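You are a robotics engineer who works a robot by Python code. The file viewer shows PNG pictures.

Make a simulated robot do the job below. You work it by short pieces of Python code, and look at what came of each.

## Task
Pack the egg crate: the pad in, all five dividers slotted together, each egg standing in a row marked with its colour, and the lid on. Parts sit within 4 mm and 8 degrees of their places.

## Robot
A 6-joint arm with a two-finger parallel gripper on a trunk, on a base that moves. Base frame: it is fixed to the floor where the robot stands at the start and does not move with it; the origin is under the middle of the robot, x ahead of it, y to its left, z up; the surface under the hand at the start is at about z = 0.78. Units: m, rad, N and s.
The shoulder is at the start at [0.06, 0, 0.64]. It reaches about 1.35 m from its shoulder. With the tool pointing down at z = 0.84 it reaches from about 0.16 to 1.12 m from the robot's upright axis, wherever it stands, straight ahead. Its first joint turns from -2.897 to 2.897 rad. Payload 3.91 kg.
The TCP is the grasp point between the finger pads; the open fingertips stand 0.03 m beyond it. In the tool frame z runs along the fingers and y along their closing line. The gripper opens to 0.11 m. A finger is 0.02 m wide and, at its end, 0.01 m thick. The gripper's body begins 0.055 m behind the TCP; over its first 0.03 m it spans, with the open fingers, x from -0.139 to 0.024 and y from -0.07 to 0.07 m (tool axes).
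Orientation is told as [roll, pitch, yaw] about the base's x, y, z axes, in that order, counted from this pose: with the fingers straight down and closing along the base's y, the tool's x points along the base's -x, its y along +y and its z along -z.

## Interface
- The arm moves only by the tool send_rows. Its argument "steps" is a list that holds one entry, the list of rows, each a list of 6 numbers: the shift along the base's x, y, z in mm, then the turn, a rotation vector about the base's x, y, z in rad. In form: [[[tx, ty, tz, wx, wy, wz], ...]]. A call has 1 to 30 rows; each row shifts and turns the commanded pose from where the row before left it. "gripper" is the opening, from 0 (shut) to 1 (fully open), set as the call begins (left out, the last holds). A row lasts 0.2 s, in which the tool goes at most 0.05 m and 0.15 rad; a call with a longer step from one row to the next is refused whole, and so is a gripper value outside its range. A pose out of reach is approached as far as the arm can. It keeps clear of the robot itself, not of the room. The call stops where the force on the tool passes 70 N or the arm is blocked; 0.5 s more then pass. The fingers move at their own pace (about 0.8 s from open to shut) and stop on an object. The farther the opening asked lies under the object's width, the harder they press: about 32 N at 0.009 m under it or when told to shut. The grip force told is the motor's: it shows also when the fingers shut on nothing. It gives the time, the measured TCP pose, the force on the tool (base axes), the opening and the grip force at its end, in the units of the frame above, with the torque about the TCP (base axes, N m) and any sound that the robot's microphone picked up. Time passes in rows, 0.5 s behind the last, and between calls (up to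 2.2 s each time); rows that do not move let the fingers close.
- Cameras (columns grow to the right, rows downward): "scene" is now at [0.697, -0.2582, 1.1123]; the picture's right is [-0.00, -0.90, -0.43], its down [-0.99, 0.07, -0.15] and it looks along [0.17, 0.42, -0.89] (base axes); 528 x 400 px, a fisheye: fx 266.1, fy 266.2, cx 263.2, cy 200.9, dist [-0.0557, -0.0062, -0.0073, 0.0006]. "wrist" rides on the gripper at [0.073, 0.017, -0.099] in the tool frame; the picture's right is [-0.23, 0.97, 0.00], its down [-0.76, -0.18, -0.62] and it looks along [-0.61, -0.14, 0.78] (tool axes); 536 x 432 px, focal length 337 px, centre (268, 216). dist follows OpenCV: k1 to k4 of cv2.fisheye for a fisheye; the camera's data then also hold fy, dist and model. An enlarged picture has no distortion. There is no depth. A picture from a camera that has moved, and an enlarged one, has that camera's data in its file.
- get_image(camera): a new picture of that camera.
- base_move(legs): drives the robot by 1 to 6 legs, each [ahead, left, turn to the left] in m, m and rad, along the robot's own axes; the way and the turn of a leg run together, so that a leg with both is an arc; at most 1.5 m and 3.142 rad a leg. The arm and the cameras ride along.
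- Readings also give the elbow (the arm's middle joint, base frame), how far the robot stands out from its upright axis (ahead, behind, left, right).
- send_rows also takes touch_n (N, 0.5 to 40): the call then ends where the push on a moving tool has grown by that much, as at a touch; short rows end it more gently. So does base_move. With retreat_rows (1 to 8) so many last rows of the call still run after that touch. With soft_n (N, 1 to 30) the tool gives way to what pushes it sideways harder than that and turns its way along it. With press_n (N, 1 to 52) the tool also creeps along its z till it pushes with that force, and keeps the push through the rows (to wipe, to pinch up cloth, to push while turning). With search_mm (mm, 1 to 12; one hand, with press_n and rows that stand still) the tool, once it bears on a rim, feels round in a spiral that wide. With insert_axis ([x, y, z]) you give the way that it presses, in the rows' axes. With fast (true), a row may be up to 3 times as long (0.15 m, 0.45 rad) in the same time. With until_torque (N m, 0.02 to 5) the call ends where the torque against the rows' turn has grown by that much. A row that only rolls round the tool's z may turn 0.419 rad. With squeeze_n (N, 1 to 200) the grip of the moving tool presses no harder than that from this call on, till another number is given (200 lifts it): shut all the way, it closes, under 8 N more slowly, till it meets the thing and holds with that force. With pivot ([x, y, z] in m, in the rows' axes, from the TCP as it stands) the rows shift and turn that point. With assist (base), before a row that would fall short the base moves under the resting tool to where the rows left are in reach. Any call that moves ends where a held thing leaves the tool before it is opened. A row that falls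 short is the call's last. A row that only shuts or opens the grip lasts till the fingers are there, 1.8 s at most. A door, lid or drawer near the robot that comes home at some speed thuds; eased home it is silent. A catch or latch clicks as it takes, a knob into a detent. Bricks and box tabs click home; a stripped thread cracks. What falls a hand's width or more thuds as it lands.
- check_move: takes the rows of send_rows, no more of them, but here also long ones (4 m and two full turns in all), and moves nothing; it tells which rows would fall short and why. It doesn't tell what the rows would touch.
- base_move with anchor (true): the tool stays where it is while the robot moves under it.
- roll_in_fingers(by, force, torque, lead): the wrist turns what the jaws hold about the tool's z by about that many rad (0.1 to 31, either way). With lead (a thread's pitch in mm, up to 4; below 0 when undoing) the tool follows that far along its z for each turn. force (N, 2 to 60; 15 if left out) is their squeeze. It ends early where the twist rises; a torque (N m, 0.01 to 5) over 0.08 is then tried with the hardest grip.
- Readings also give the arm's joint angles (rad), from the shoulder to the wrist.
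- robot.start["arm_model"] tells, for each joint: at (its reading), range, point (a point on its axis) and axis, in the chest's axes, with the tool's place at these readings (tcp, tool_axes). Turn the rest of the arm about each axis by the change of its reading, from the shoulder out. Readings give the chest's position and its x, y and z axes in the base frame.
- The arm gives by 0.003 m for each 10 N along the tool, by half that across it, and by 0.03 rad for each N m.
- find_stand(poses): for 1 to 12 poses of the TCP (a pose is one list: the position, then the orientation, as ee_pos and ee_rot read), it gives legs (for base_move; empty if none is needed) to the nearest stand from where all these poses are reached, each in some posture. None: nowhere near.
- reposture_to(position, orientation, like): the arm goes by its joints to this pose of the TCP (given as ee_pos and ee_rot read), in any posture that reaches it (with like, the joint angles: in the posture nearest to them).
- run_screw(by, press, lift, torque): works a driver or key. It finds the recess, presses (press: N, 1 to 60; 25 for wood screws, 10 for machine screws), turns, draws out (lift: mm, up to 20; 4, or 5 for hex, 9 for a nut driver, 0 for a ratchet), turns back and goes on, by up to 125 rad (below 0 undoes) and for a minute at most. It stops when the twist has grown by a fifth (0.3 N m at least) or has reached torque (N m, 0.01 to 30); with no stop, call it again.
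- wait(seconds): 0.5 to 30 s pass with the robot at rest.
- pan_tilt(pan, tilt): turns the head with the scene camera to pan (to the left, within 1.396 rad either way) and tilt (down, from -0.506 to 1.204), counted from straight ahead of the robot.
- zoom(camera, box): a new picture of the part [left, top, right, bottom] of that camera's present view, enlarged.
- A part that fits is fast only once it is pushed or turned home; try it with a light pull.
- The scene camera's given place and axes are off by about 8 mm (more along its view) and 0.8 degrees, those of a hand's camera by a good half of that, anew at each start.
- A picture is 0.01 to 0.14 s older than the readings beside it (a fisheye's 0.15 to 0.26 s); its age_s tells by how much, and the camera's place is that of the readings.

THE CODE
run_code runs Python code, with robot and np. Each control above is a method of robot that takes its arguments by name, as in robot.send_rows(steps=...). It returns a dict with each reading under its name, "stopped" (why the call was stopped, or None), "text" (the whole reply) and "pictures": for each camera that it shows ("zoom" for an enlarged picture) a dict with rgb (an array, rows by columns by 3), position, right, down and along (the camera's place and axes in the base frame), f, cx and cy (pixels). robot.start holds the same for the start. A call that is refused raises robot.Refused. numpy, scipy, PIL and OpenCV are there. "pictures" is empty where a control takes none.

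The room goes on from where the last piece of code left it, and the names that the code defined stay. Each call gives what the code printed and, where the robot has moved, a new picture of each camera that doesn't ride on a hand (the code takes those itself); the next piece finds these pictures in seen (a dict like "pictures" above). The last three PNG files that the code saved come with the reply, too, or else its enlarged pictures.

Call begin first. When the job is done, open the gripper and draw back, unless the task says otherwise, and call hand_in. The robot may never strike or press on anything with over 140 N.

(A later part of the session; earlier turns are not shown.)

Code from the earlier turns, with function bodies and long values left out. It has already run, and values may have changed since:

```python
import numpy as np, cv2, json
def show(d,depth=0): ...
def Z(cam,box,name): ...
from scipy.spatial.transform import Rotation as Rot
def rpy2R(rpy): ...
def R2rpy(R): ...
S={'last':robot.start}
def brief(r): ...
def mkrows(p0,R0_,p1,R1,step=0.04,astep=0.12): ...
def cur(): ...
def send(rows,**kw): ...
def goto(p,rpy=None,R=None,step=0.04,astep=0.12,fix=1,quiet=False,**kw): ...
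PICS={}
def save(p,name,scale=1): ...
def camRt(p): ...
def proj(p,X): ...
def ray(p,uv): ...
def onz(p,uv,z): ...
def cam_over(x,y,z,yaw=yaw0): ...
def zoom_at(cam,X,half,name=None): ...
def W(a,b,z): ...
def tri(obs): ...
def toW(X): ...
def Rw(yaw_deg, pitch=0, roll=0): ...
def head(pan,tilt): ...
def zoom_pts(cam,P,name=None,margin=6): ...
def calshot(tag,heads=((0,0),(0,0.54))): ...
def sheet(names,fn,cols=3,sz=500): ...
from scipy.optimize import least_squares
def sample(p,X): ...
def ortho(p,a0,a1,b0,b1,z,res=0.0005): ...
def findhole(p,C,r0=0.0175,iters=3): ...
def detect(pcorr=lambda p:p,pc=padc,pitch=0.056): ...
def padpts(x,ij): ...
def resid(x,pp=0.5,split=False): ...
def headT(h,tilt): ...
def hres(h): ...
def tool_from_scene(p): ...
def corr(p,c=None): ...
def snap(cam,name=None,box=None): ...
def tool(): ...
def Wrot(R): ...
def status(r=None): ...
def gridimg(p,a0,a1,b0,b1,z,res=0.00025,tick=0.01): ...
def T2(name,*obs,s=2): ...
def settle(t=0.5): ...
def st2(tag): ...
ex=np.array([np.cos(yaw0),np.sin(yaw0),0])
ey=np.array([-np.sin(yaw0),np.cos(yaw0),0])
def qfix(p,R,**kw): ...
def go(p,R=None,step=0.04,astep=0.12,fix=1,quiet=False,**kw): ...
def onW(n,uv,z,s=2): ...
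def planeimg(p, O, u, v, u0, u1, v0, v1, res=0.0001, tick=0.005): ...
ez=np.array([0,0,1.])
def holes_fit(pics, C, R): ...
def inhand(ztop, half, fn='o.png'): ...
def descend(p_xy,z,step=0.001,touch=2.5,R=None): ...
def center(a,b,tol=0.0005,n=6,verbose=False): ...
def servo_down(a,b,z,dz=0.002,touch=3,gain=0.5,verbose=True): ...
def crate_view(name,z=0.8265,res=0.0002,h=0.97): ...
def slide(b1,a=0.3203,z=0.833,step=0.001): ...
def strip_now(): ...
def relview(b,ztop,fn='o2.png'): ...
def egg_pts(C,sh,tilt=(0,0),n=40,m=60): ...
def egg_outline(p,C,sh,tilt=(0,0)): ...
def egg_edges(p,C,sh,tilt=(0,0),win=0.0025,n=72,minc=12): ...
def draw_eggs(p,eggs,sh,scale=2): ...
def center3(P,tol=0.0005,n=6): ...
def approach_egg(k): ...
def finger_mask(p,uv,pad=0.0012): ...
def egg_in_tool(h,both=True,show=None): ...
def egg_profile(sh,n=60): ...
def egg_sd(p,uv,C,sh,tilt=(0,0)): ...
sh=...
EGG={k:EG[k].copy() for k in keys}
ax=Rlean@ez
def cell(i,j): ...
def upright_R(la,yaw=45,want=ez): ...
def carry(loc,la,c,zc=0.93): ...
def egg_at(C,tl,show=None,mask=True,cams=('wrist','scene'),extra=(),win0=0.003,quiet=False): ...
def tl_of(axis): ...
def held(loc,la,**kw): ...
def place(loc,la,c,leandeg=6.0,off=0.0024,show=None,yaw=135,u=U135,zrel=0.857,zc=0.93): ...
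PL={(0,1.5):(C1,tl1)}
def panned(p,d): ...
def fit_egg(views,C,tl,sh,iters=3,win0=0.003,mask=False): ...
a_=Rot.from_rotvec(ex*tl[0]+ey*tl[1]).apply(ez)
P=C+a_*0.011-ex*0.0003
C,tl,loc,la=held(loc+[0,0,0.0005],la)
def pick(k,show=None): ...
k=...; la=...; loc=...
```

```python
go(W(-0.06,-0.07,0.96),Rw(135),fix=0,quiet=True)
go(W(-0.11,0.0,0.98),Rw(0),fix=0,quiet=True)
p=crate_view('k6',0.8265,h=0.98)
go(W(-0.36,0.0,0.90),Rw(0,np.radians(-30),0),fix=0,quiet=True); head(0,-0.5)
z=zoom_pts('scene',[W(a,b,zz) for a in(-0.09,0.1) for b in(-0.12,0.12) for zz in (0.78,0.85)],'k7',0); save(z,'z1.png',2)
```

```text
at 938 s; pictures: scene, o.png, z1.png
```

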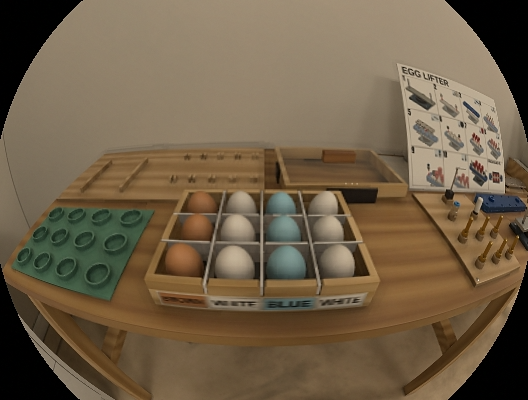

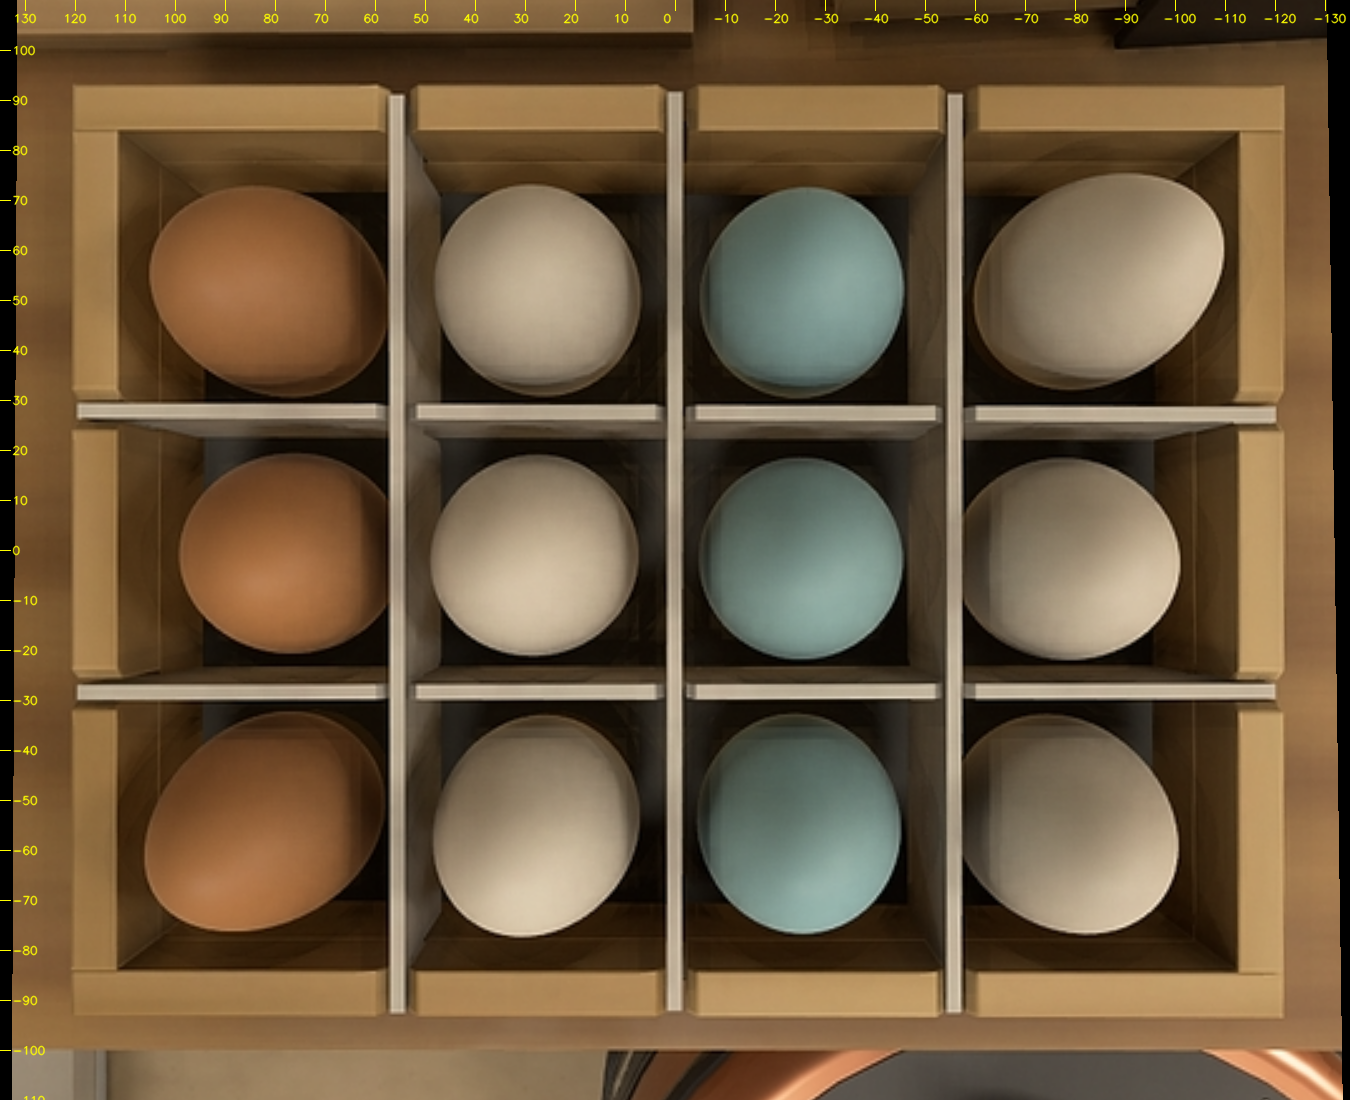

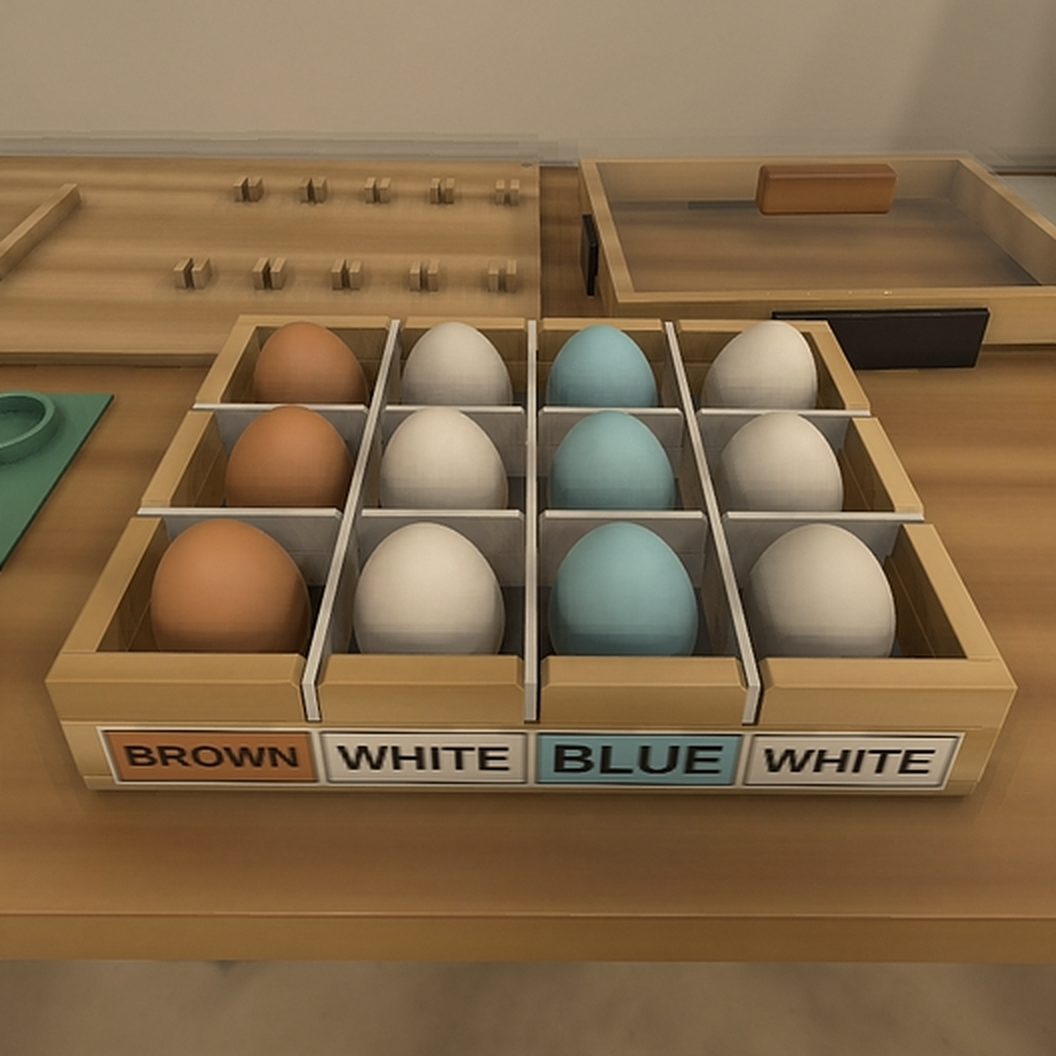

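```python
go(W(-0.15,0.0,0.97),Rw(0),fix=0,quiet=True); head(0,0.54)
c=cell(1,-1.5)
go(W(c[0]+0.003,c[1]-0.003,0.93),Rw(45),fix=0,quiet=True,gripper=0.5)
go(W(c[0]+0.003,c[1]-0.003,0.885),Rw(45),step=0.01); settle()
best=None
for ln in (14,22):
    v=(ex-ey)/np.sqrt(2); a_=ez*np.cos(np.radians(ln))+v*np.sin(np.radians(ln))
    C,tl,_,_=egg_at(W(c[0],c[1],0.8115)+v*0.003,tl_of(a_),show='o.png' if ln==14 else 'o2.png',extra=[PICS['k6']])
```

```text
W [ 59.3 -89.1 885.1] ypr [45.07 -0.13  0.08] F [ 0.4  0.2 -0.6] T [ 0.04 -0.02  0.  ] w 0.055 ff 0.0 stop None 
egg: tool [ 1.5  2.4 73.6] dev [ 6.3 -7.1] world [ 56.6 -88.  811.8] lean(a,b) [ 0.6 -9.6] = 9.7 fit 0.09
egg: tool [ 1.5  2.4 73.7] dev [ 6.3 -7.2] world [ 56.6 -88.  811.7] lean(a,b) [ 0.6 -9.7] = 9.7 fit 0.08
at 948 s; pictures: scene, o.png, o2.png
```

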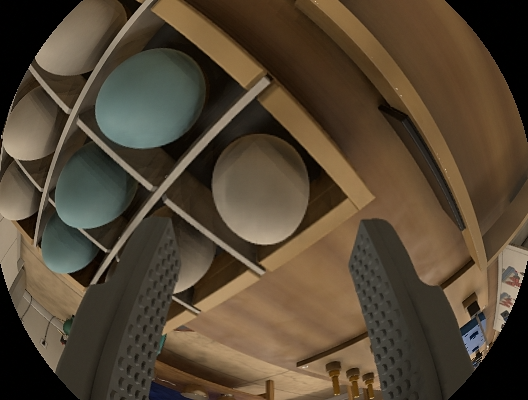

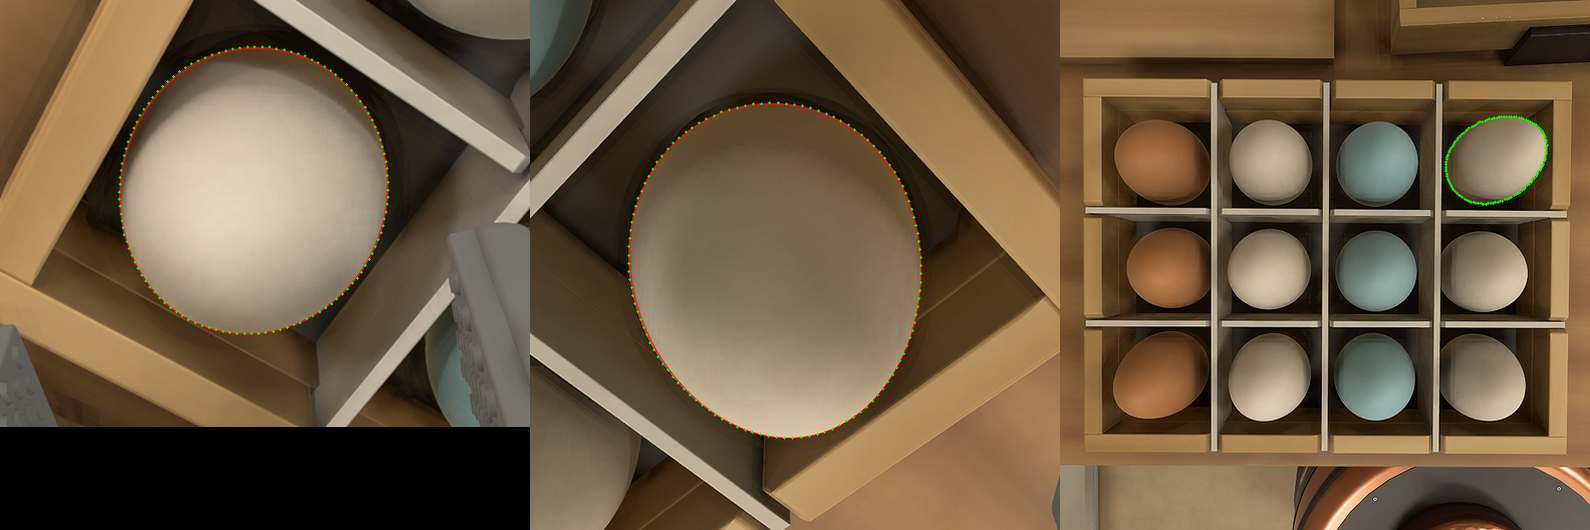

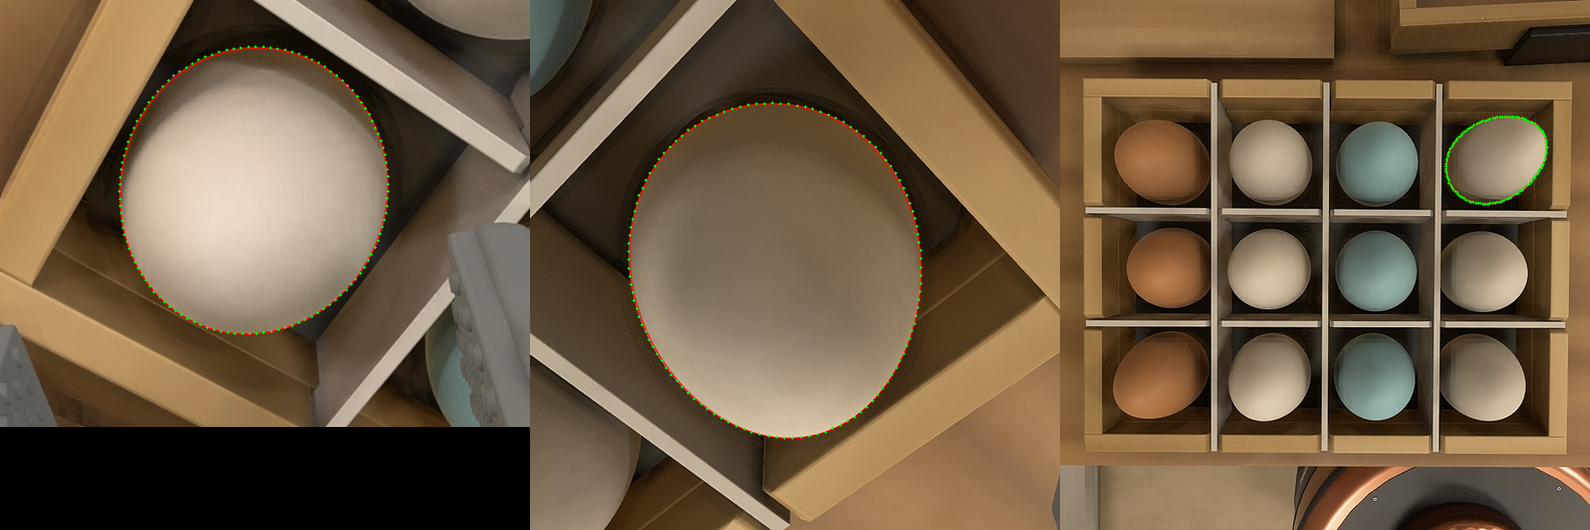

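```python
PL[1,-1.5]=(C,tl)
def axis_of(tl): return Rot.from_rotvec(ex*tl[0]+ey*tl[1]).apply(ez)
def top_of(C,tl,z=0.8295): a_=axis_of(tl); return C+a_*(z-C[2])/a_[2]
T0=top_of(C,tl); print(toW(T0)*1000)
go(W(toW(T0)[0],toW(T0)[1],0.885),Rw(0),gripper=0.375)
P=T0.copy(); P[2]=0.858
r=go(P,Rw(0),step=0.002,touch_n=2,fix=0); center3(P); status()
C,tl,_,_=egg_at(C,tl,show='o.png')
```

```text
[ 56.8391 -90.9985 829.5   ]
W [ 57.  -89.9 885.3] ypr [-0.01 -0.14 -0.08] F [-0.2  0.9  1.4] T [-0.01 -0.02 -0.02] w 0.0435 ff 0.0 stop None 
W [ 57.1 -91.1 858.6] ypr [-0.    0.2  -0.11] F [-0.1  0.2 -0.3] T [-0.01 -0.    0.02] w 0.0439 ff 0.0 stop None 
W [ 56.6 -90.7 858.1] ypr [-0.01  0.31 -0.13] F [-0.4  0.2  0.2] T [-0.04 -0.01  0.01] w 0.0411 ff 0.1 stop None 
egg: tool [-0.1  2.9 45.7] dev [-0.5 -8.4] world [ 56.4 -87.9 812.5] lean(a,b) [ 0.8 -8.3] = 8.3 fit 0.08
at 957 s; pictures: scene, o.png
```

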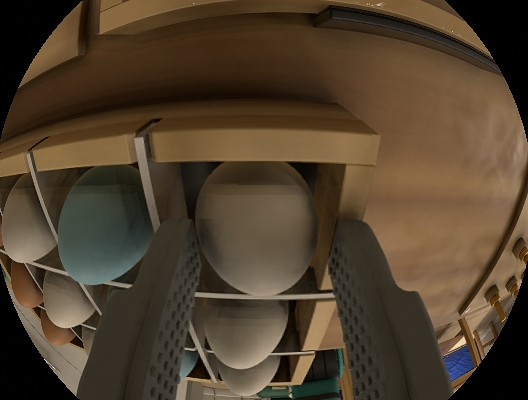

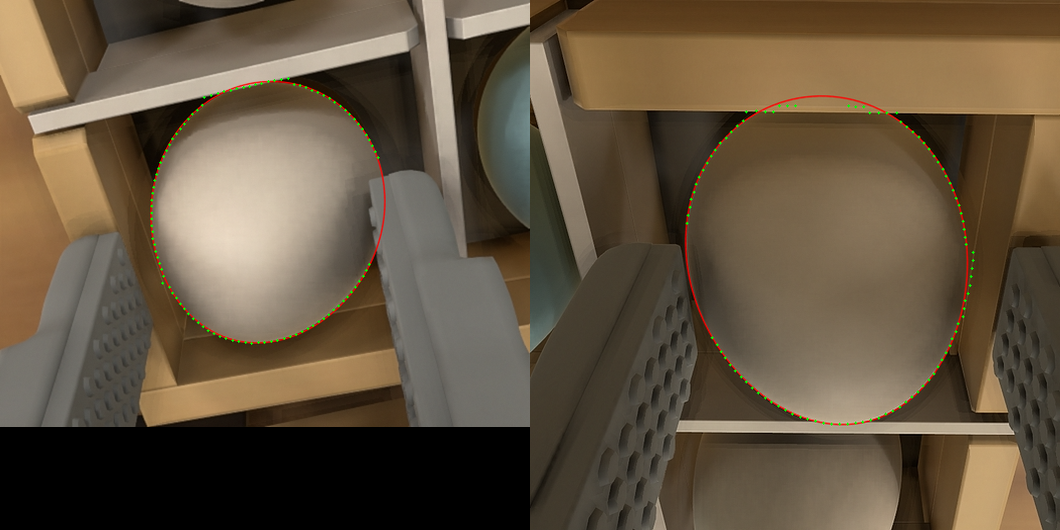

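```python
def step_to(a,b,z=0.858,n=2):
    p0,_=tool(); d=W(a,b,z)-p0; r=send([list(d/n*1000)+[0,0,0]]*n+[[0]*6]*2,touch_n=2); status(); return r
for b in (-0.088,-0.086,-0.084,-0.082,-0.080):
    r=step_to(0.0565,b)
    tp,_=tool()
    C,tl,_,_=egg_at(C,tl,show='o.png',win0=0.004)
    if r['stopped'] or axis_of(tl)@ey>0.03: break
```

```text
W [ 56.4 -87.5 857.7] ypr [-0.    0.32 -0.14] F [ 0.  -0.6  0.8] T [-0.02  0.02  0.02] w 0.0411 ff 0.2 stop None 
egg: tool [-0.5 -0.6 45.5] dev [-0.4 -8.6] world [ 56.6 -88.1 812.3] lean(a,b) [ 0.7 -8.5] = 8.5 fit 0.07
W [ 56.3 -86.3 857.5] ypr [ 0.    0.33 -0.13] F [ 0.2 -0.5 -0.4] T [0.02 0.01 0.02] w 0.0411 ff 0.1 stop None 
egg: tool [-0.6 -1.8 45.3] dev [-0.4 -8.8] world [ 56.6 -88.2 812.3] lean(a,b) [ 0.7 -8.6] = 8.7 fit 0.07
W [ 56.9 -83.1 858.1] ypr [ 0.02  0.32 -0.15] F [0.4 0.6 0.4] T [-0.02  0.01 -0.04] w 0.0411 ff 0.1 stop None 
egg: tool [-0.8 -3.  45.7] dev [-2.8 -4.6] world [ 57.4 -86.2 812.5] lean(a,b) [ 3.1 -4.5] = 5.5 fit 0.06
W [ 56.9 -83.1 858. ] ypr [ 0.    0.33 -0.13] F [ 0.2 -0.3 -0.2] T [ 0.03 -0.02  0.01] w 0.0411 ff 0.1 stop None 
egg: tool [-1.7 -3.  45.6] dev [-4.7 -4.1] world [ 58.3 -86.3 812.4] lean(a,b) [ 5.1 -4. ] = 6.5 fit 0.06
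W [ 56.5 -78.9 859. ] ypr [ 0.    0.32 -0.18] F [-0.4  0.   1.9] T [-0.06  0.03 -0.02] w 0.0411 ff 0.6 stop None 
egg: tool [-1.7 -4.6 46.5] dev [-4.4  2.1] world [ 57.9 -83.7 812.5] lean(a,b) [4.8 2.3] = 5.3 fit 0.06
at 962 s; pictures: scene, o.png
```

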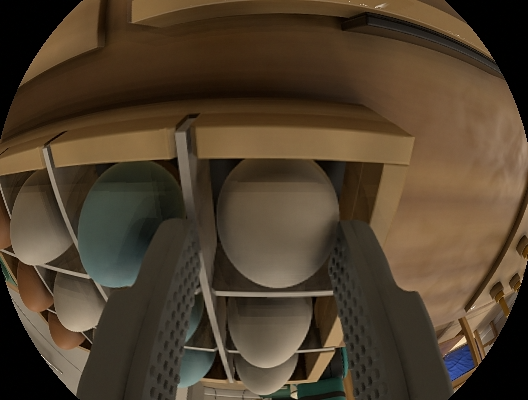

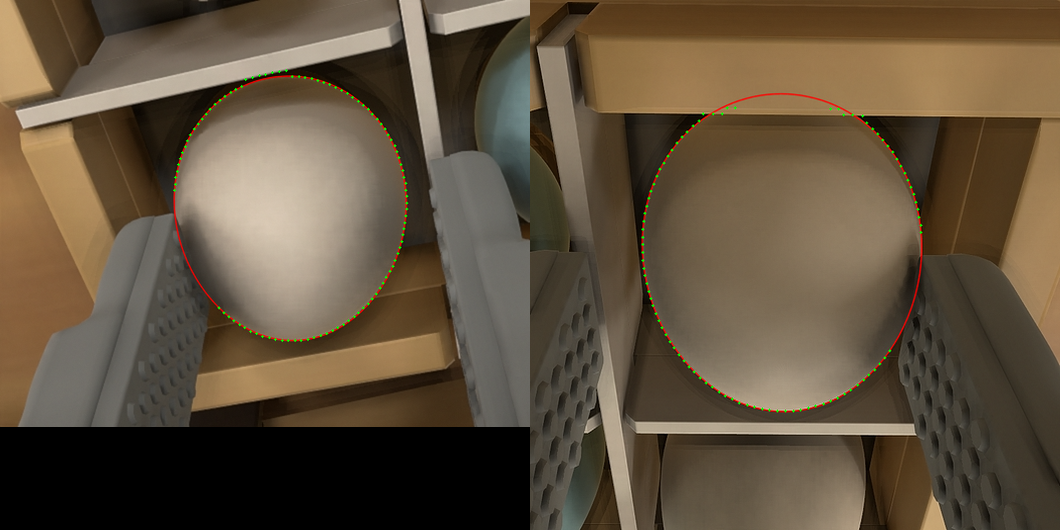

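```python
for b in (-0.0805,-0.083):
    r=step_to(0.0565,b,0.859,n=3); settle(1)
    C,tl,_,_=egg_at(C,tl,show='o.png',win0=0.004)
```

```text
W [ 56.3 -80.8 858.6] ypr [ 0.    0.32 -0.12] F [ 0.4 -0.3 -0.3] T [0.02 0.02 0.04] w 0.0409 ff 0.1 stop None 
egg: tool [-1.9 -2.9 46.1] dev [-4.5  2.6] world [ 57.9 -83.8 812.5] lean(a,b) [4.9 2.7] = 5.6 fit 0.07
W [ 56.1 -83.5 859.2] ypr [-0.01  0.32 -0.12] F [0.1 0.2 0.5] T [-0.01 -0.   -0.02] w 0.0409 ff 0.0 stop None 
egg: tool [-2.1 -0.3 46.7] dev [-4.5  2.8] world [ 57.9 -83.8 812.4] lean(a,b) [4.9 2.9] = 5.7 fit 0.05
at 967 s; pictures: scene, o.png
```

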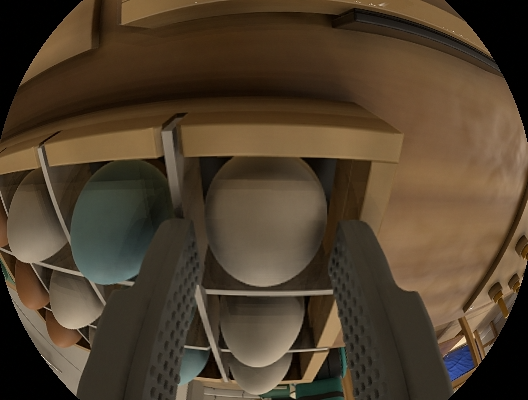

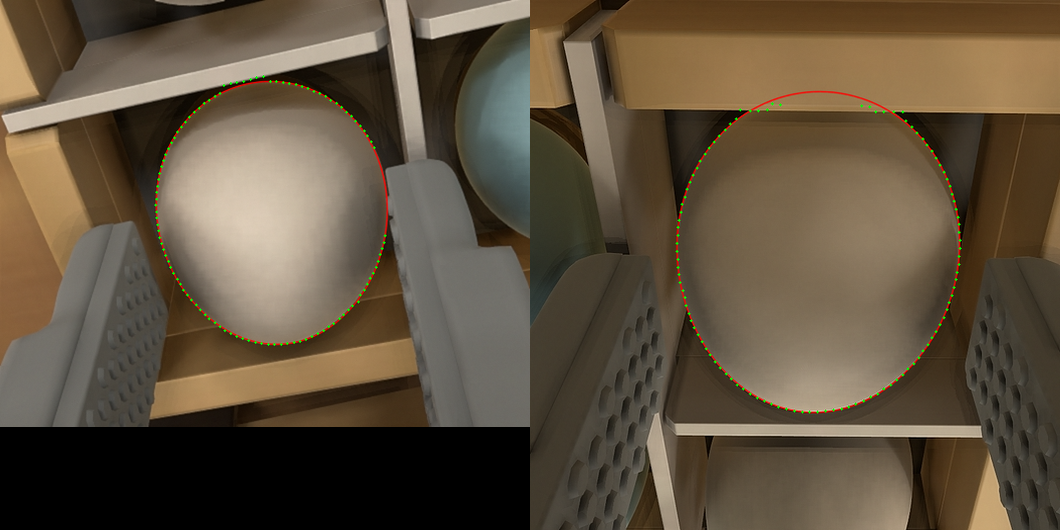

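```python
PL[1,-1.5]=(C,tl)
send([[0,0,3,0,0,0]]*10,touch_n=3)
def fit_multi(groups,C,tl,iters=3,win0=0.002):
    # groups: lists of views taken at one pose; each has its own pan play and a small shift
    d=np.zeros(len(groups))
    for it in range(iters):
        E=[[finger_mask(v,egg_edges(panned(v,d[g]),C,sh,tl,win=win0 if it==0 else 0.001,n=100,minc=8)) for v in vs] for g,vs in enumerate(groups)]
        def res(x):
            out=[]
            for g,vs in enumerate(groups):
                sft=x[5+4*g+1:5+4*g+4]
                out+=[egg_sd(panned(v,x[5+4*g]*5),e,C+x[:3]+sft,sh,x[3:5]*30)*1000 for v,e in zip(vs,E[g]) if len(e)]
                out+=[[x[5+4*g]*5*40],sft*1000*0.8]
            return np.concatenate(out+[[(C[2]+x[2]-0.8121)*1000*1.0]])
        x0=np.r_[0,0,0,np.array(tl)/30,np.zeros(4*len(groups))]; x0[5::4]=d/5
        f=least_squares(res,x0,x_scale=0.001,loss='cauchy',f_scale=0.2)
        C=C+f.x[:3]; tl=f.x[3:5]*30; d=f.x[5::4]*5
    return C,tl,np.median(np.abs(f.fun))
def grab(C):
    box=[C+np.array([a,b,c])*0.022 for a in(-1,1) for b in(-1,1) for c in (-1,1.3)]
    vs=[zoom_pts(cm,box,margin=0) for cm in ('wrist','scene')]
    for v in vs: v['w']=S['r']['grip_width']
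    return vs
def survey(cells,yaws=(45,135)):
    GV={cl:[] for cl in cells}
    for yw in yaws:
        for cl in cells:
            C=PL[cl][0]; P=C.copy(); P[2]=0.893
            go(P,Rw(yw),fix=0,quiet=True,step=0.03,gripper=0.8); settle(); GV[cl].append(grab(C))
        cells=cells[::-1]
    for cl in sorted(GV):
        C,tl,e=fit_multi(GV[cl],*PL[cl]); PL[cl]=(C,tl); a_=axis_of(tl); o=(toW(C)[:2]-0.056*np.array(cl))*1000
        print(cl,'off cell',np.round(o,1),'=',round(np.hypot(*o),1),'z',round(C[2]*1000,1),'lean',np.round(np.degrees([a_@ex,a_@ey]),1),'=',round(np.degrees(np.arccos(a_[2])),1),'fit',round(e,2))
    return GV
order=[(i,j) for j in (-1.5,-0.5,0.5,1.5) for i in ((1,0,-1) if j in(-1.5,0.5) else (-1,0,1))]
tp,_=tool(); tp[2]=0.895; go(tp,Rw(0),fix=0,quiet=True)
GV=survey(order)
```

```text
(-1, -1.5) off cell [-1.4  1.8] = 2.2 z 811.9 lean [-4.   6.7] = 7.8 fit 0.1
(-1, -0.5) off cell [-1.2  1.7] = 2.1 z 811.9 lean [-4.3  6.9] = 8.2 fit 0.1
(-1, 0.5) off cell [-1.8  1. ] = 2.1 z 811.9 lean [-6.6  5.1] = 8.4 fit 0.11
(-1, 1.5) off cell [-1.4  1.2] = 1.9 z 811.8 lean [-6.7  5.9] = 9.0 fit 0.1
(0, -1.5) off cell [-2.1  1.1] = 2.4 z 811.8 lean [-7.3  6.4] = 9.7 fit 0.1
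(0, -0.5) off cell [-1.7  1.2] = 2.0 z 811.9 lean [-7.3  6.3] = 9.7 fit 0.1
(0, 0.5) off cell [-1.1  1.5] = 1.9 z 811.7 lean [-5.2  7.9] = 9.5 fit 0.1
(0, 1.5) off cell [-0.7 -2.9] = 3.0 z 811.8 lean [-5.4 -7.1] = 9.0 fit 0.06
(1, -1.5) off cell [1.7 0.3] = 1.7 z 812.0 lean [4.5 2.4] = 5.2 fit 0.09
(1, -0.5) off cell [-1.6  1.1] = 1.9 z 811.8 lean [-7.4  7.1] = 10.3 fit 0.11
(1, 0.5) off cell [-1.3  1. ] = 1.6 z 811.9 lean [-6.6  5.3] = 8.5 fit 0.1
(1, 1.5) off cell [-1.4  0.8] = 1.6 z 811.7 lean [-7.5  7.5] = 10.6 fit 0.1
at 1008 s; pictures: scene, 2730_zoom.png, 2736_zoom.png, 2739_zoom.png
```

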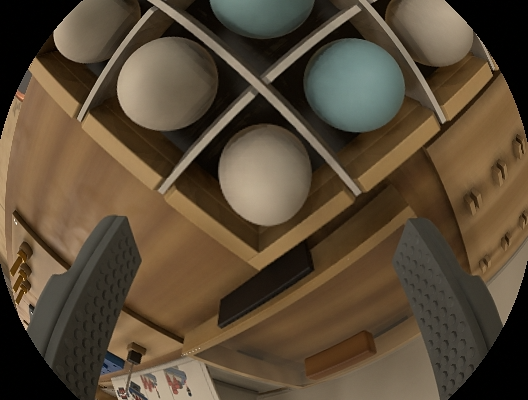

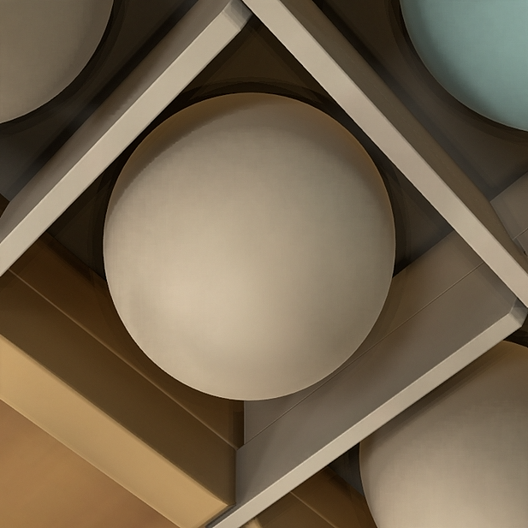

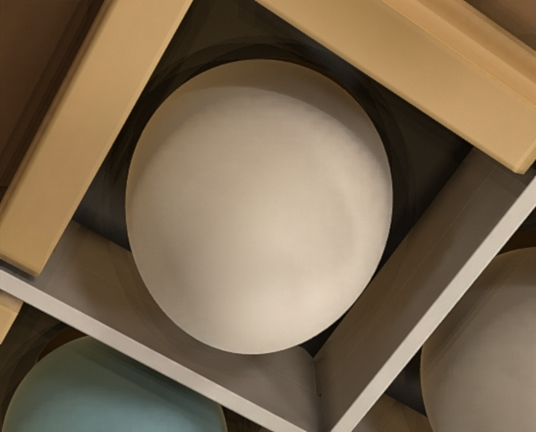

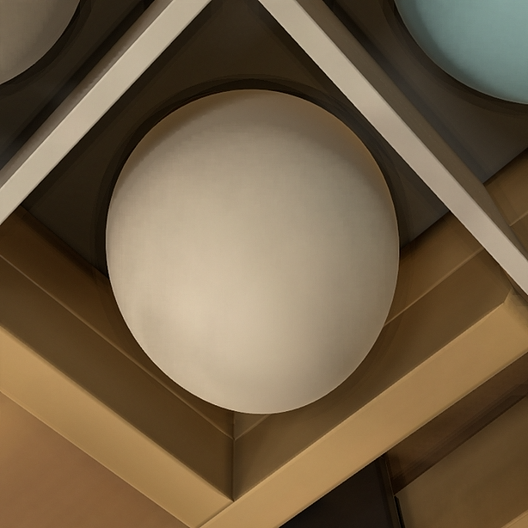

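```python
def watch(cl,times=(30,30),yaw=135):
    C,tl=PL[cl]; P=C.copy(); P[2]=0.88
    go(P,Rw(yaw),fix=0,quiet=True); settle()
    for t_ in (0,)+tuple(times):
        if t_: settle(t_)
        rs=[fit_multi([grab(C)],C,tl,iters=2) for i in range(2)]
        for C_,tl_,e in rs:
            a_=axis_of(tl_); print(S['r']['t'],cl,np.round(toW(C_)*1000,2),np.round(np.degrees([a_@ex,a_@ey]),2),round(np.degrees(np.arccos(a_[2])),2))
    P[2]=0.895; go(P,Rw(yaw),fix=0,quiet=True)
watch((1,-0.5)); watch((1,-1.5),(30,)); 
save(np.zeros((8,8,3),np.uint8),'o.png')
```

```text
1009.8 (1, -0.5) [ 54.21 -26.43 812.03] [-7.35  7.47] 10.54
1009.8 (1, -0.5) [ 54.21 -26.44 812.03] [-7.35  7.5 ] 10.56
1039.8 (1, -0.5) [ 54.17 -27.   812.  ] [-7.18  6.92] 10.02
1039.8 (1, -0.5) [ 54.17 -27.01 812.  ] [-7.15  6.95] 10.02
1069.8 (1, -0.5) [ 54.17 -27.02 812.  ] [-7.16  6.98] 10.05
1069.8 (1, -0.5) [ 54.17 -27.02 812.  ] [-7.15  6.94] 10.02
1071.9 (1, -1.5) [ 57.59 -83.88 812.08] [4.35 2.74] 5.15
1071.9 (1, -1.5) [ 57.59 -83.88 812.07] [4.35 2.73] 5.15
1101.9 (1, -1.5) [ 57.57 -83.85 812.08] [4.32 2.77] 5.14
1101.9 (1, -1.5) [ 57.57 -83.85 812.08] [4.31 2.75] 5.12
at 1103 s; pictures: scene, o.png
```

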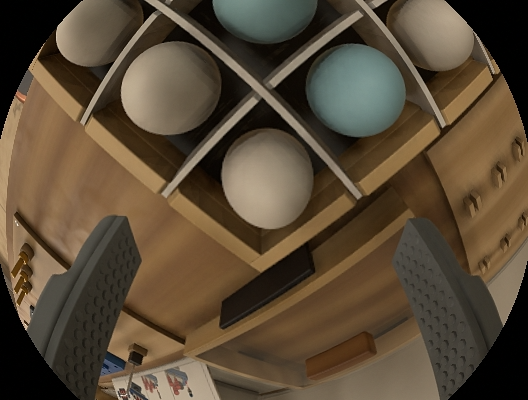

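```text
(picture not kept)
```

```python
def meas(cl,yaw=135,z=0.88):
    C,tl=PL[cl]; P=C.copy(); P[2]=z
    go(P,Rw(yaw),fix=0,quiet=True); settle(2)
    C_,tl_,e=fit_multi([grab(C)],C,tl,iters=3); a_=axis_of(tl_)
    print(S['r']['t'],cl,np.round(toW(C_)*1000,2),np.round(np.degrees([a_@ex,a_@ey]),2),round(np.degrees(np.arccos(a_[2])),2),'fit',round(e,2))
    return C_,tl_
cls=[(1,-1.5),(0,-1.5),(-1,-1.5),(-1,-0.5)]
for cl in cls: meas(cl,z=0.885)
for i in range(10): send([[0,0,2,0,0,0]]*15+[[0,0,-2,0,0,0]]*15)
for cl in cls: meas(cl,z=0.885)
save(np.zeros((8,8,3),np.uint8),'o.png')
```

```text
1105.3 (1, -1.5) [ 57.62 -83.92 812.07] [4.41 2.72] 5.19 fit 0.09
1108.2 (0, -1.5) [ -2.33 -83.07 812.01] [-6.72  6.42] 9.33 fit 0.08
1111.1 (-1, -1.5) [-57.57 -82.43 812.05] [-3.79  6.57] 7.61 fit 0.09
1113.9 (-1, -0.5) [-57.39 -26.38 812.02] [-4.2   6.95] 8.15 fit 0.08
1180.8 (1, -1.5) [ 57.62 -83.86 812.08] [4.38 2.66] 5.13 fit 0.08
1183.7 (0, -1.5) [ -2.32 -83.05 812.  ] [-6.73  6.44] 9.35 fit 0.09
1186.6 (-1, -1.5) [-57.55 -82.41 812.05] [-3.87  6.66] 7.73 fit 0.09
1189.4 (-1, -0.5) [-57.43 -26.42 812.  ] [-4.14  6.95] 8.11 fit 0.08
at 1189 s; pictures: scene, o.png
```

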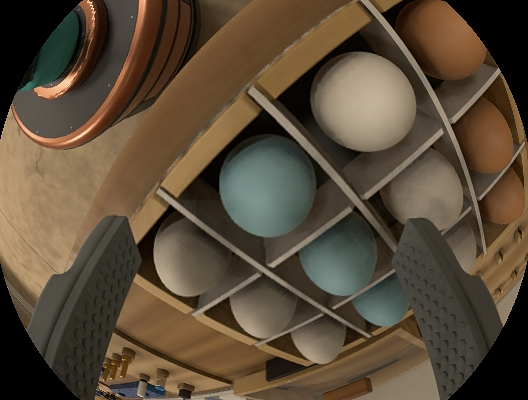

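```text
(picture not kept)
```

```python
def leanof(tl):
    a_=axis_of(tl); h_=a_-ez*a_[2]; return np.degrees(np.arccos(a_[2])),h_/np.linalg.norm(h_)
def here(cl,C,tl,tag='',wait=1.0):
    settle(wait); C,tl,e=fit_multi([grab(C)],C,tl,iters=3,win0=0.003); a_=axis_of(tl); o=(toW(C)[:2]-0.056*np.array(cl))*1000
    print('  ',tag,cl,'off',np.round(o,1),'z',round(C[2]*1000,1),'lean',np.round(np.degrees([a_@ex,a_@ey]),1),'=',round(np.degrees(np.arccos(a_[2])),1),'fit',round(e,2))
    return C,tl
def right_start(cl,target=4.5,yaw=None):
    C,tl=PL[cl]; ln,w_=leanof(tl)
    if yaw is None:
        yaw=np.degrees(np.arctan2(w_@ey,w_@ex))-90; yaw=(yaw+45)%180-45
    P=C.copy(); P[2]=0.885; go(P,Rw(yaw),fix=0,quiet=True,gripper=0.42)
    C,tl=here(cl,C,tl,'before'); ln,w_=leanof(tl); dl=np.radians(ln-target)
    n_=np.cross(ez,w_); R=Rot.from_rotvec(n_*dl/2).as_matrix()@Rw(yaw)
    T=top_of(C,tl,0.8297); P=T-R[:,2]*0.0285+R[:,1]*0.0003
    go(P+ez*0.022,R,step=0.01,quiet=True)
    r=go(P,R,step=0.003,touch_n=2,fix=0,quiet=True); assert not r['stopped']
    center3(P); status()
    send([[0]*6]*8,gripper=0,squeeze_n=5); status()
    C,tl=here(cl,C,tl,'clamped'); PL[cl]=(C,tl)
def right_turn(cl,target=4.5,back=0.0004,gain=1.0):
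    C,tl=PL[cl]; ln,w_=leanof(tl); dl=np.radians(ln-target)*gain; n_=np.cross(ez,w_)
    K=C-axis_of(tl)*0.0025; tp,Rt=tool(); Q=Rot.from_rotvec(-n_*dl).as_matrix()
    P=K+Q@(tp-K)-w_*back; n=8
    r=send([list((P-tp)*1000/n)+list(-n_*dl/n)]*n+[[0]*6]*2,touch_n=6); status()
    C,tl=here(cl,C,tl_of(Q@axis_of(tl)),'turned'); PL[cl]=(C,tl)
def right_end(cl):
    C,tl=PL[cl]
    send([[0]*6]*5,gripper=0.36); send([[0]*6]*3,gripper=0.42)
    send([[0,0,3,0,0,0]]*9,touch_n=3)
    PL[cl]=here(cl,C,tl,'free')
cl=(0,-0.5)
right_start(cl); right_turn(cl)
s=snap('scene'); w=snap('wrist'); sheet([s['rgb'],w['rgb']],'o.png',2,600)
```

```text
before (0, -0.5) off [-1.4  1.6] z 812.0 lean [-7.6  6.1] = 9.8 fit 0.11
W [ -4.8 -23.6 858.3] ypr [49.28 -0.22 -2.62] F [-0.3 -0.2  0.3] T [ 0.02 -0.01  0.01] w 0.0458 ff 0.0 stop None 
W [ -4.3 -23.4 858. ] ypr [49.27 -0.06 -2.52] F [-0.4 -0.3  0.2] T [-0.01 -0.   -0.04] w 0.0326 ff 6.7 stop None 
   clamped (0, -0.5) off [-1.2  1.8] z 812.0 lean [-7.6 13.5] = 15.7 fit 0.07
W [  0.7 -32.4 858.6] ypr [48.75 -4.09  7.78] F [ 0.8 -1.   0.7] T [-0.04 -0.02  0.01] w 0.0326 ff 6.6 stop None 
   turned (0, -0.5) off [-0.6  0.8] z 812.1 lean [-1.6  4.2] = 4.5 fit 0.11
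at 1206 s; pictures: scene, o.png
```

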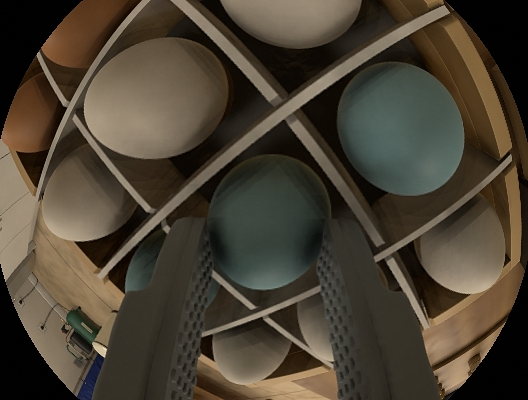

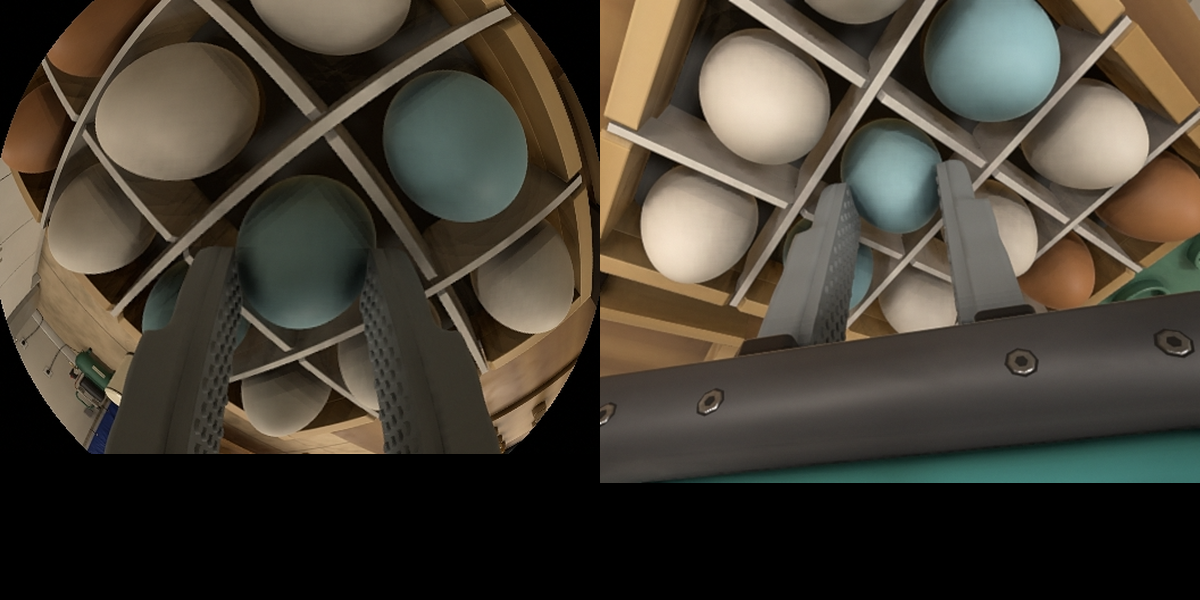

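```python
def overlay(vs,C,tl,fn='o.png'):
    ims=[]
    for v in vs:
        im=draw_eggs(v,[(C,tl)],sh,1)
        for u in finger_mask(v,egg_edges(v,C,sh,tl,win=0.001,n=100,minc=8)): cv2.circle(im,(int(round(u[0])),int(round(u[1]))),1,(0,255,0),-1)
        ims.append(im)
    sheet(ims,fn,2,700)
C,tl=PL[cl]; vs=grab(C)
for g in ((0,0),(-4,4),(3,-3),(-2,8)):
    a_=np.array(ez+ex*np.radians(g[0])+ey*np.radians(g[1])); a_/=np.linalg.norm(a_)
    C_,tl_,e=fit_multi([vs],C,tl_of(a_),iters=4,win0=0.003); a_=axis_of(tl_)
    print(g,np.round(toW(C_)*1000,1),np.round(np.degrees([a_@ex,a_@ey]),1),e)
overlay(vs,C_,tl_)
tp,Rt=tool()
for sg in (-1,1):
    print([np.round(toW(tp+Rt@np.array([x_,sg*y_,0.03]))*1000,1) for x_ in (-0.01,0.01) for y_ in (0.0171,0.027)])
```

```text
(0, 0) [ -0.6 -27.2 812.1] [-1.6  4.1] 0.1140134396181736
(-4, 4) [ -0.6 -27.2 812.1] [-1.7  4.1] 0.11420893711659494
(3, -3) [ -0.6 -27.2 812.1] [-1.6  4.1] 0.11517935400017562
(-2, 8) [ -0.6 -27.2 812.1] [-1.7  4.1] 0.11473091330817953
[array([ 18.4, -31.6, 827.4]), array([ 25.8, -38. , 826. ]), array([  5.2, -46.6, 825.9]), array([ 12.7, -53. , 824.6])]
[array([ -7.3,  -9.5, 832. ]), array([-14.8,  -3.1, 833.3]), array([-20.5, -24.5, 830.5]), array([-27.9, -18.1, 831.9])]
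at 1206 s; pictures: o.png
```

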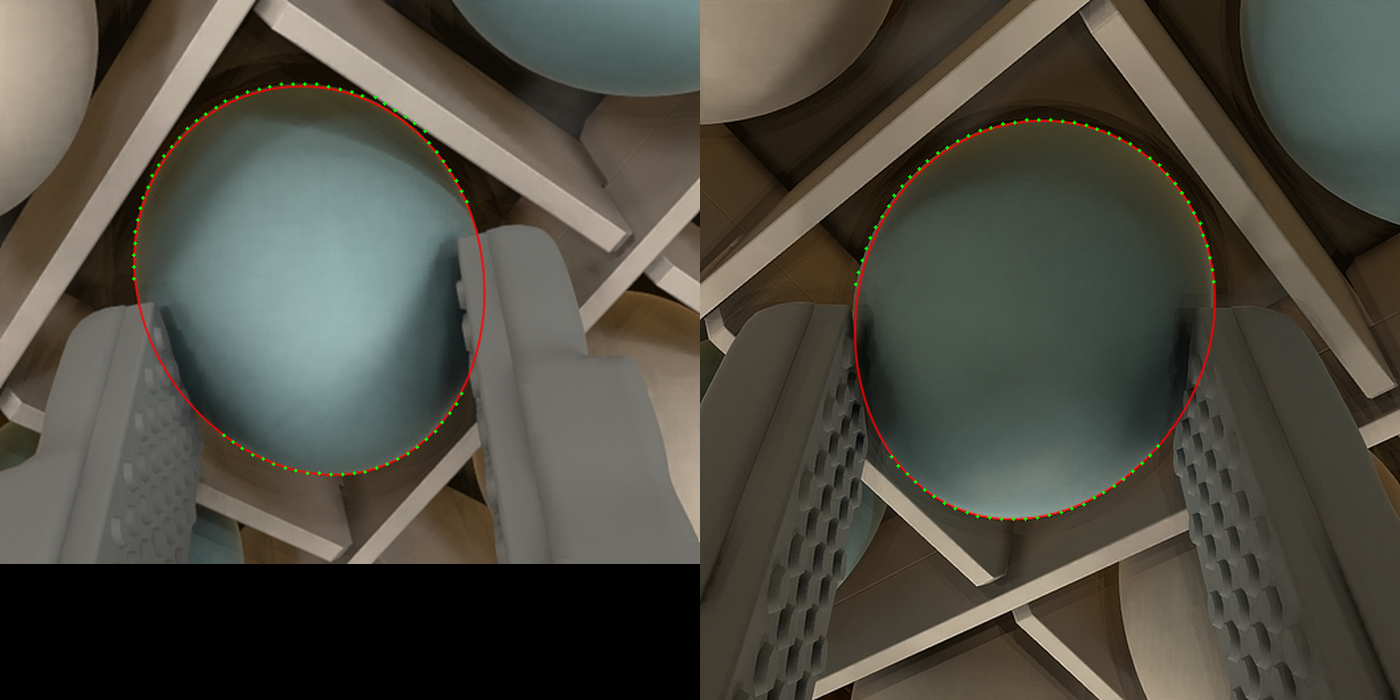

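```python
tp,Rt=tool(); P=tp+ex*(-0.0008)+ey*0.0007; center3(P,tol=0.0004); status()
C,tl=here(cl,C_,tl_,'slid')
send([[0]*6]*5,gripper=0.33); status()
C,tl=here(cl,C,tl,'opened')
send([[0,0,1,0,0,0]]*3); send([[0]*6]*3,gripper=0.42); send([[0,0,3,0,0,0]]*8,touch_n=3); status()
PL[cl]=here(cl,C,tl,'free')
for c2 in [(1,-0.5),(0,0.5),(0,-1.5)]: PL[c2]=meas(c2,45,0.89)
save(np.zeros((8,8,3),np.uint8),'o.png')
```

```text
W [ -0.1 -31.3 858.6] ypr [48.78 -4.09  7.6 ] F [ 1.1 -0.6  2.6] T [-0.04 -0.09 -0.03] w 0.0326 ff 6.0 stop None 
   slid (0, -0.5) off [-1.5  1.6] z 812.1 lean [-1.7  4.6] = 4.9 fit 0.11
W [ -0.9 -31.1 857.4] ypr [48.78 -4.06  7.66] F [ 0.7 -0.4 -0.1] T [-0.02 -0.02 -0.01] w 0.0365 ff 0.1 stop None 
   opened (0, -0.5) off [-0.4  2.4] z 812.1 lean [1.2 6.8] = 7.0 fit 0.14
W [ -1.3 -32.3 885.3] ypr [48.77 -4.02  7.68] F [ 0.6 -1.   0.8] T [-0.    0.01  0.03] w 0.0467 ff 0.1 stop None 
   free (0, -0.5) off [-0.5  2.3] z 812.0 lean [1.2 7.1] = 7.2 fit 0.11
1218.5 (1, -0.5) [ 53.88 -26.04 811.61] [-10.23   9.16] 13.87 fit 0.11
1221.4 (0, 0.5) [ -1.97  30.03 811.6 ] [-9.14  9.42] 13.24 fit 0.11
1224.6 (0, -1.5) [ -2.4  -81.66 811.61] [-9.52  9.63] 13.67 fit 0.1
at 1225 s; pictures: scene, o.png
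```

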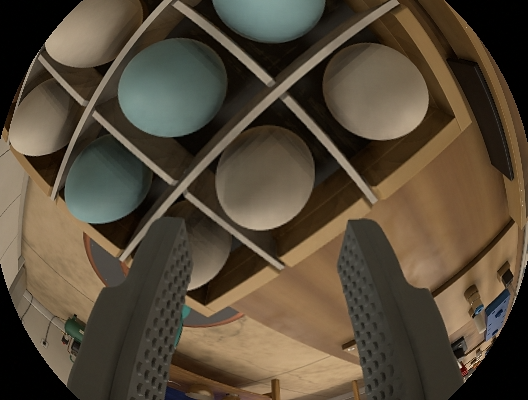

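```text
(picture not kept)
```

```python
def pad_corners(fn='o.png'):
    if abs(S['r']['head pan, tilt'][1])>0.01: head(0,0)
    ims=[]
    for sa,sb in ((1,1),(1,-1),(-1,-1),(-1,1)):
        go(W(sa*0.076-0.110,sb*0.104,0.905),Rw(0),fix=0,quiet=True); settle(1.5)
        z=zoom_pts('scene',[W(sa*a,sb*b,0.796) for a in(0.062,0.092) for b in (0.090,0.120)],margin=2)
        a0,a1=sorted((sa*0.066,sa*0.090)); b0,b1=sorted((sb*0.094,sb*0.118))
        z=dict(z); z['rgb']=np.clip(z['rgb'].astype(float)*1.9,0,255).astype(np.uint8)
        im=gridimg(z,a0,a1,b0,b1,0.7963,0.00005,0.002)[:478,:478].copy()
        y=int(round((a1-sa*0.084)/0.00005)); x_=int(round((b1-sb*0.112)/0.00005))
        for t_ in range(0,478,16): cv2.line(im,(t_,y),(t_+3,y),(0,255,0),1); cv2.line(im,(x_,t_),(x_,t_+3),(0,255,0),1)
        ims.append(im)
    save(np.vstack([np.hstack(ims[:2]),np.hstack([ims[3],ims[2]])]),fn)
tp,_=tool(); tp[2]=0.905; go(tp,Rw(0),fix=0,quiet=True)
pad_corners()
```

```text
at 1241 s; pictures: scene, o.png
```

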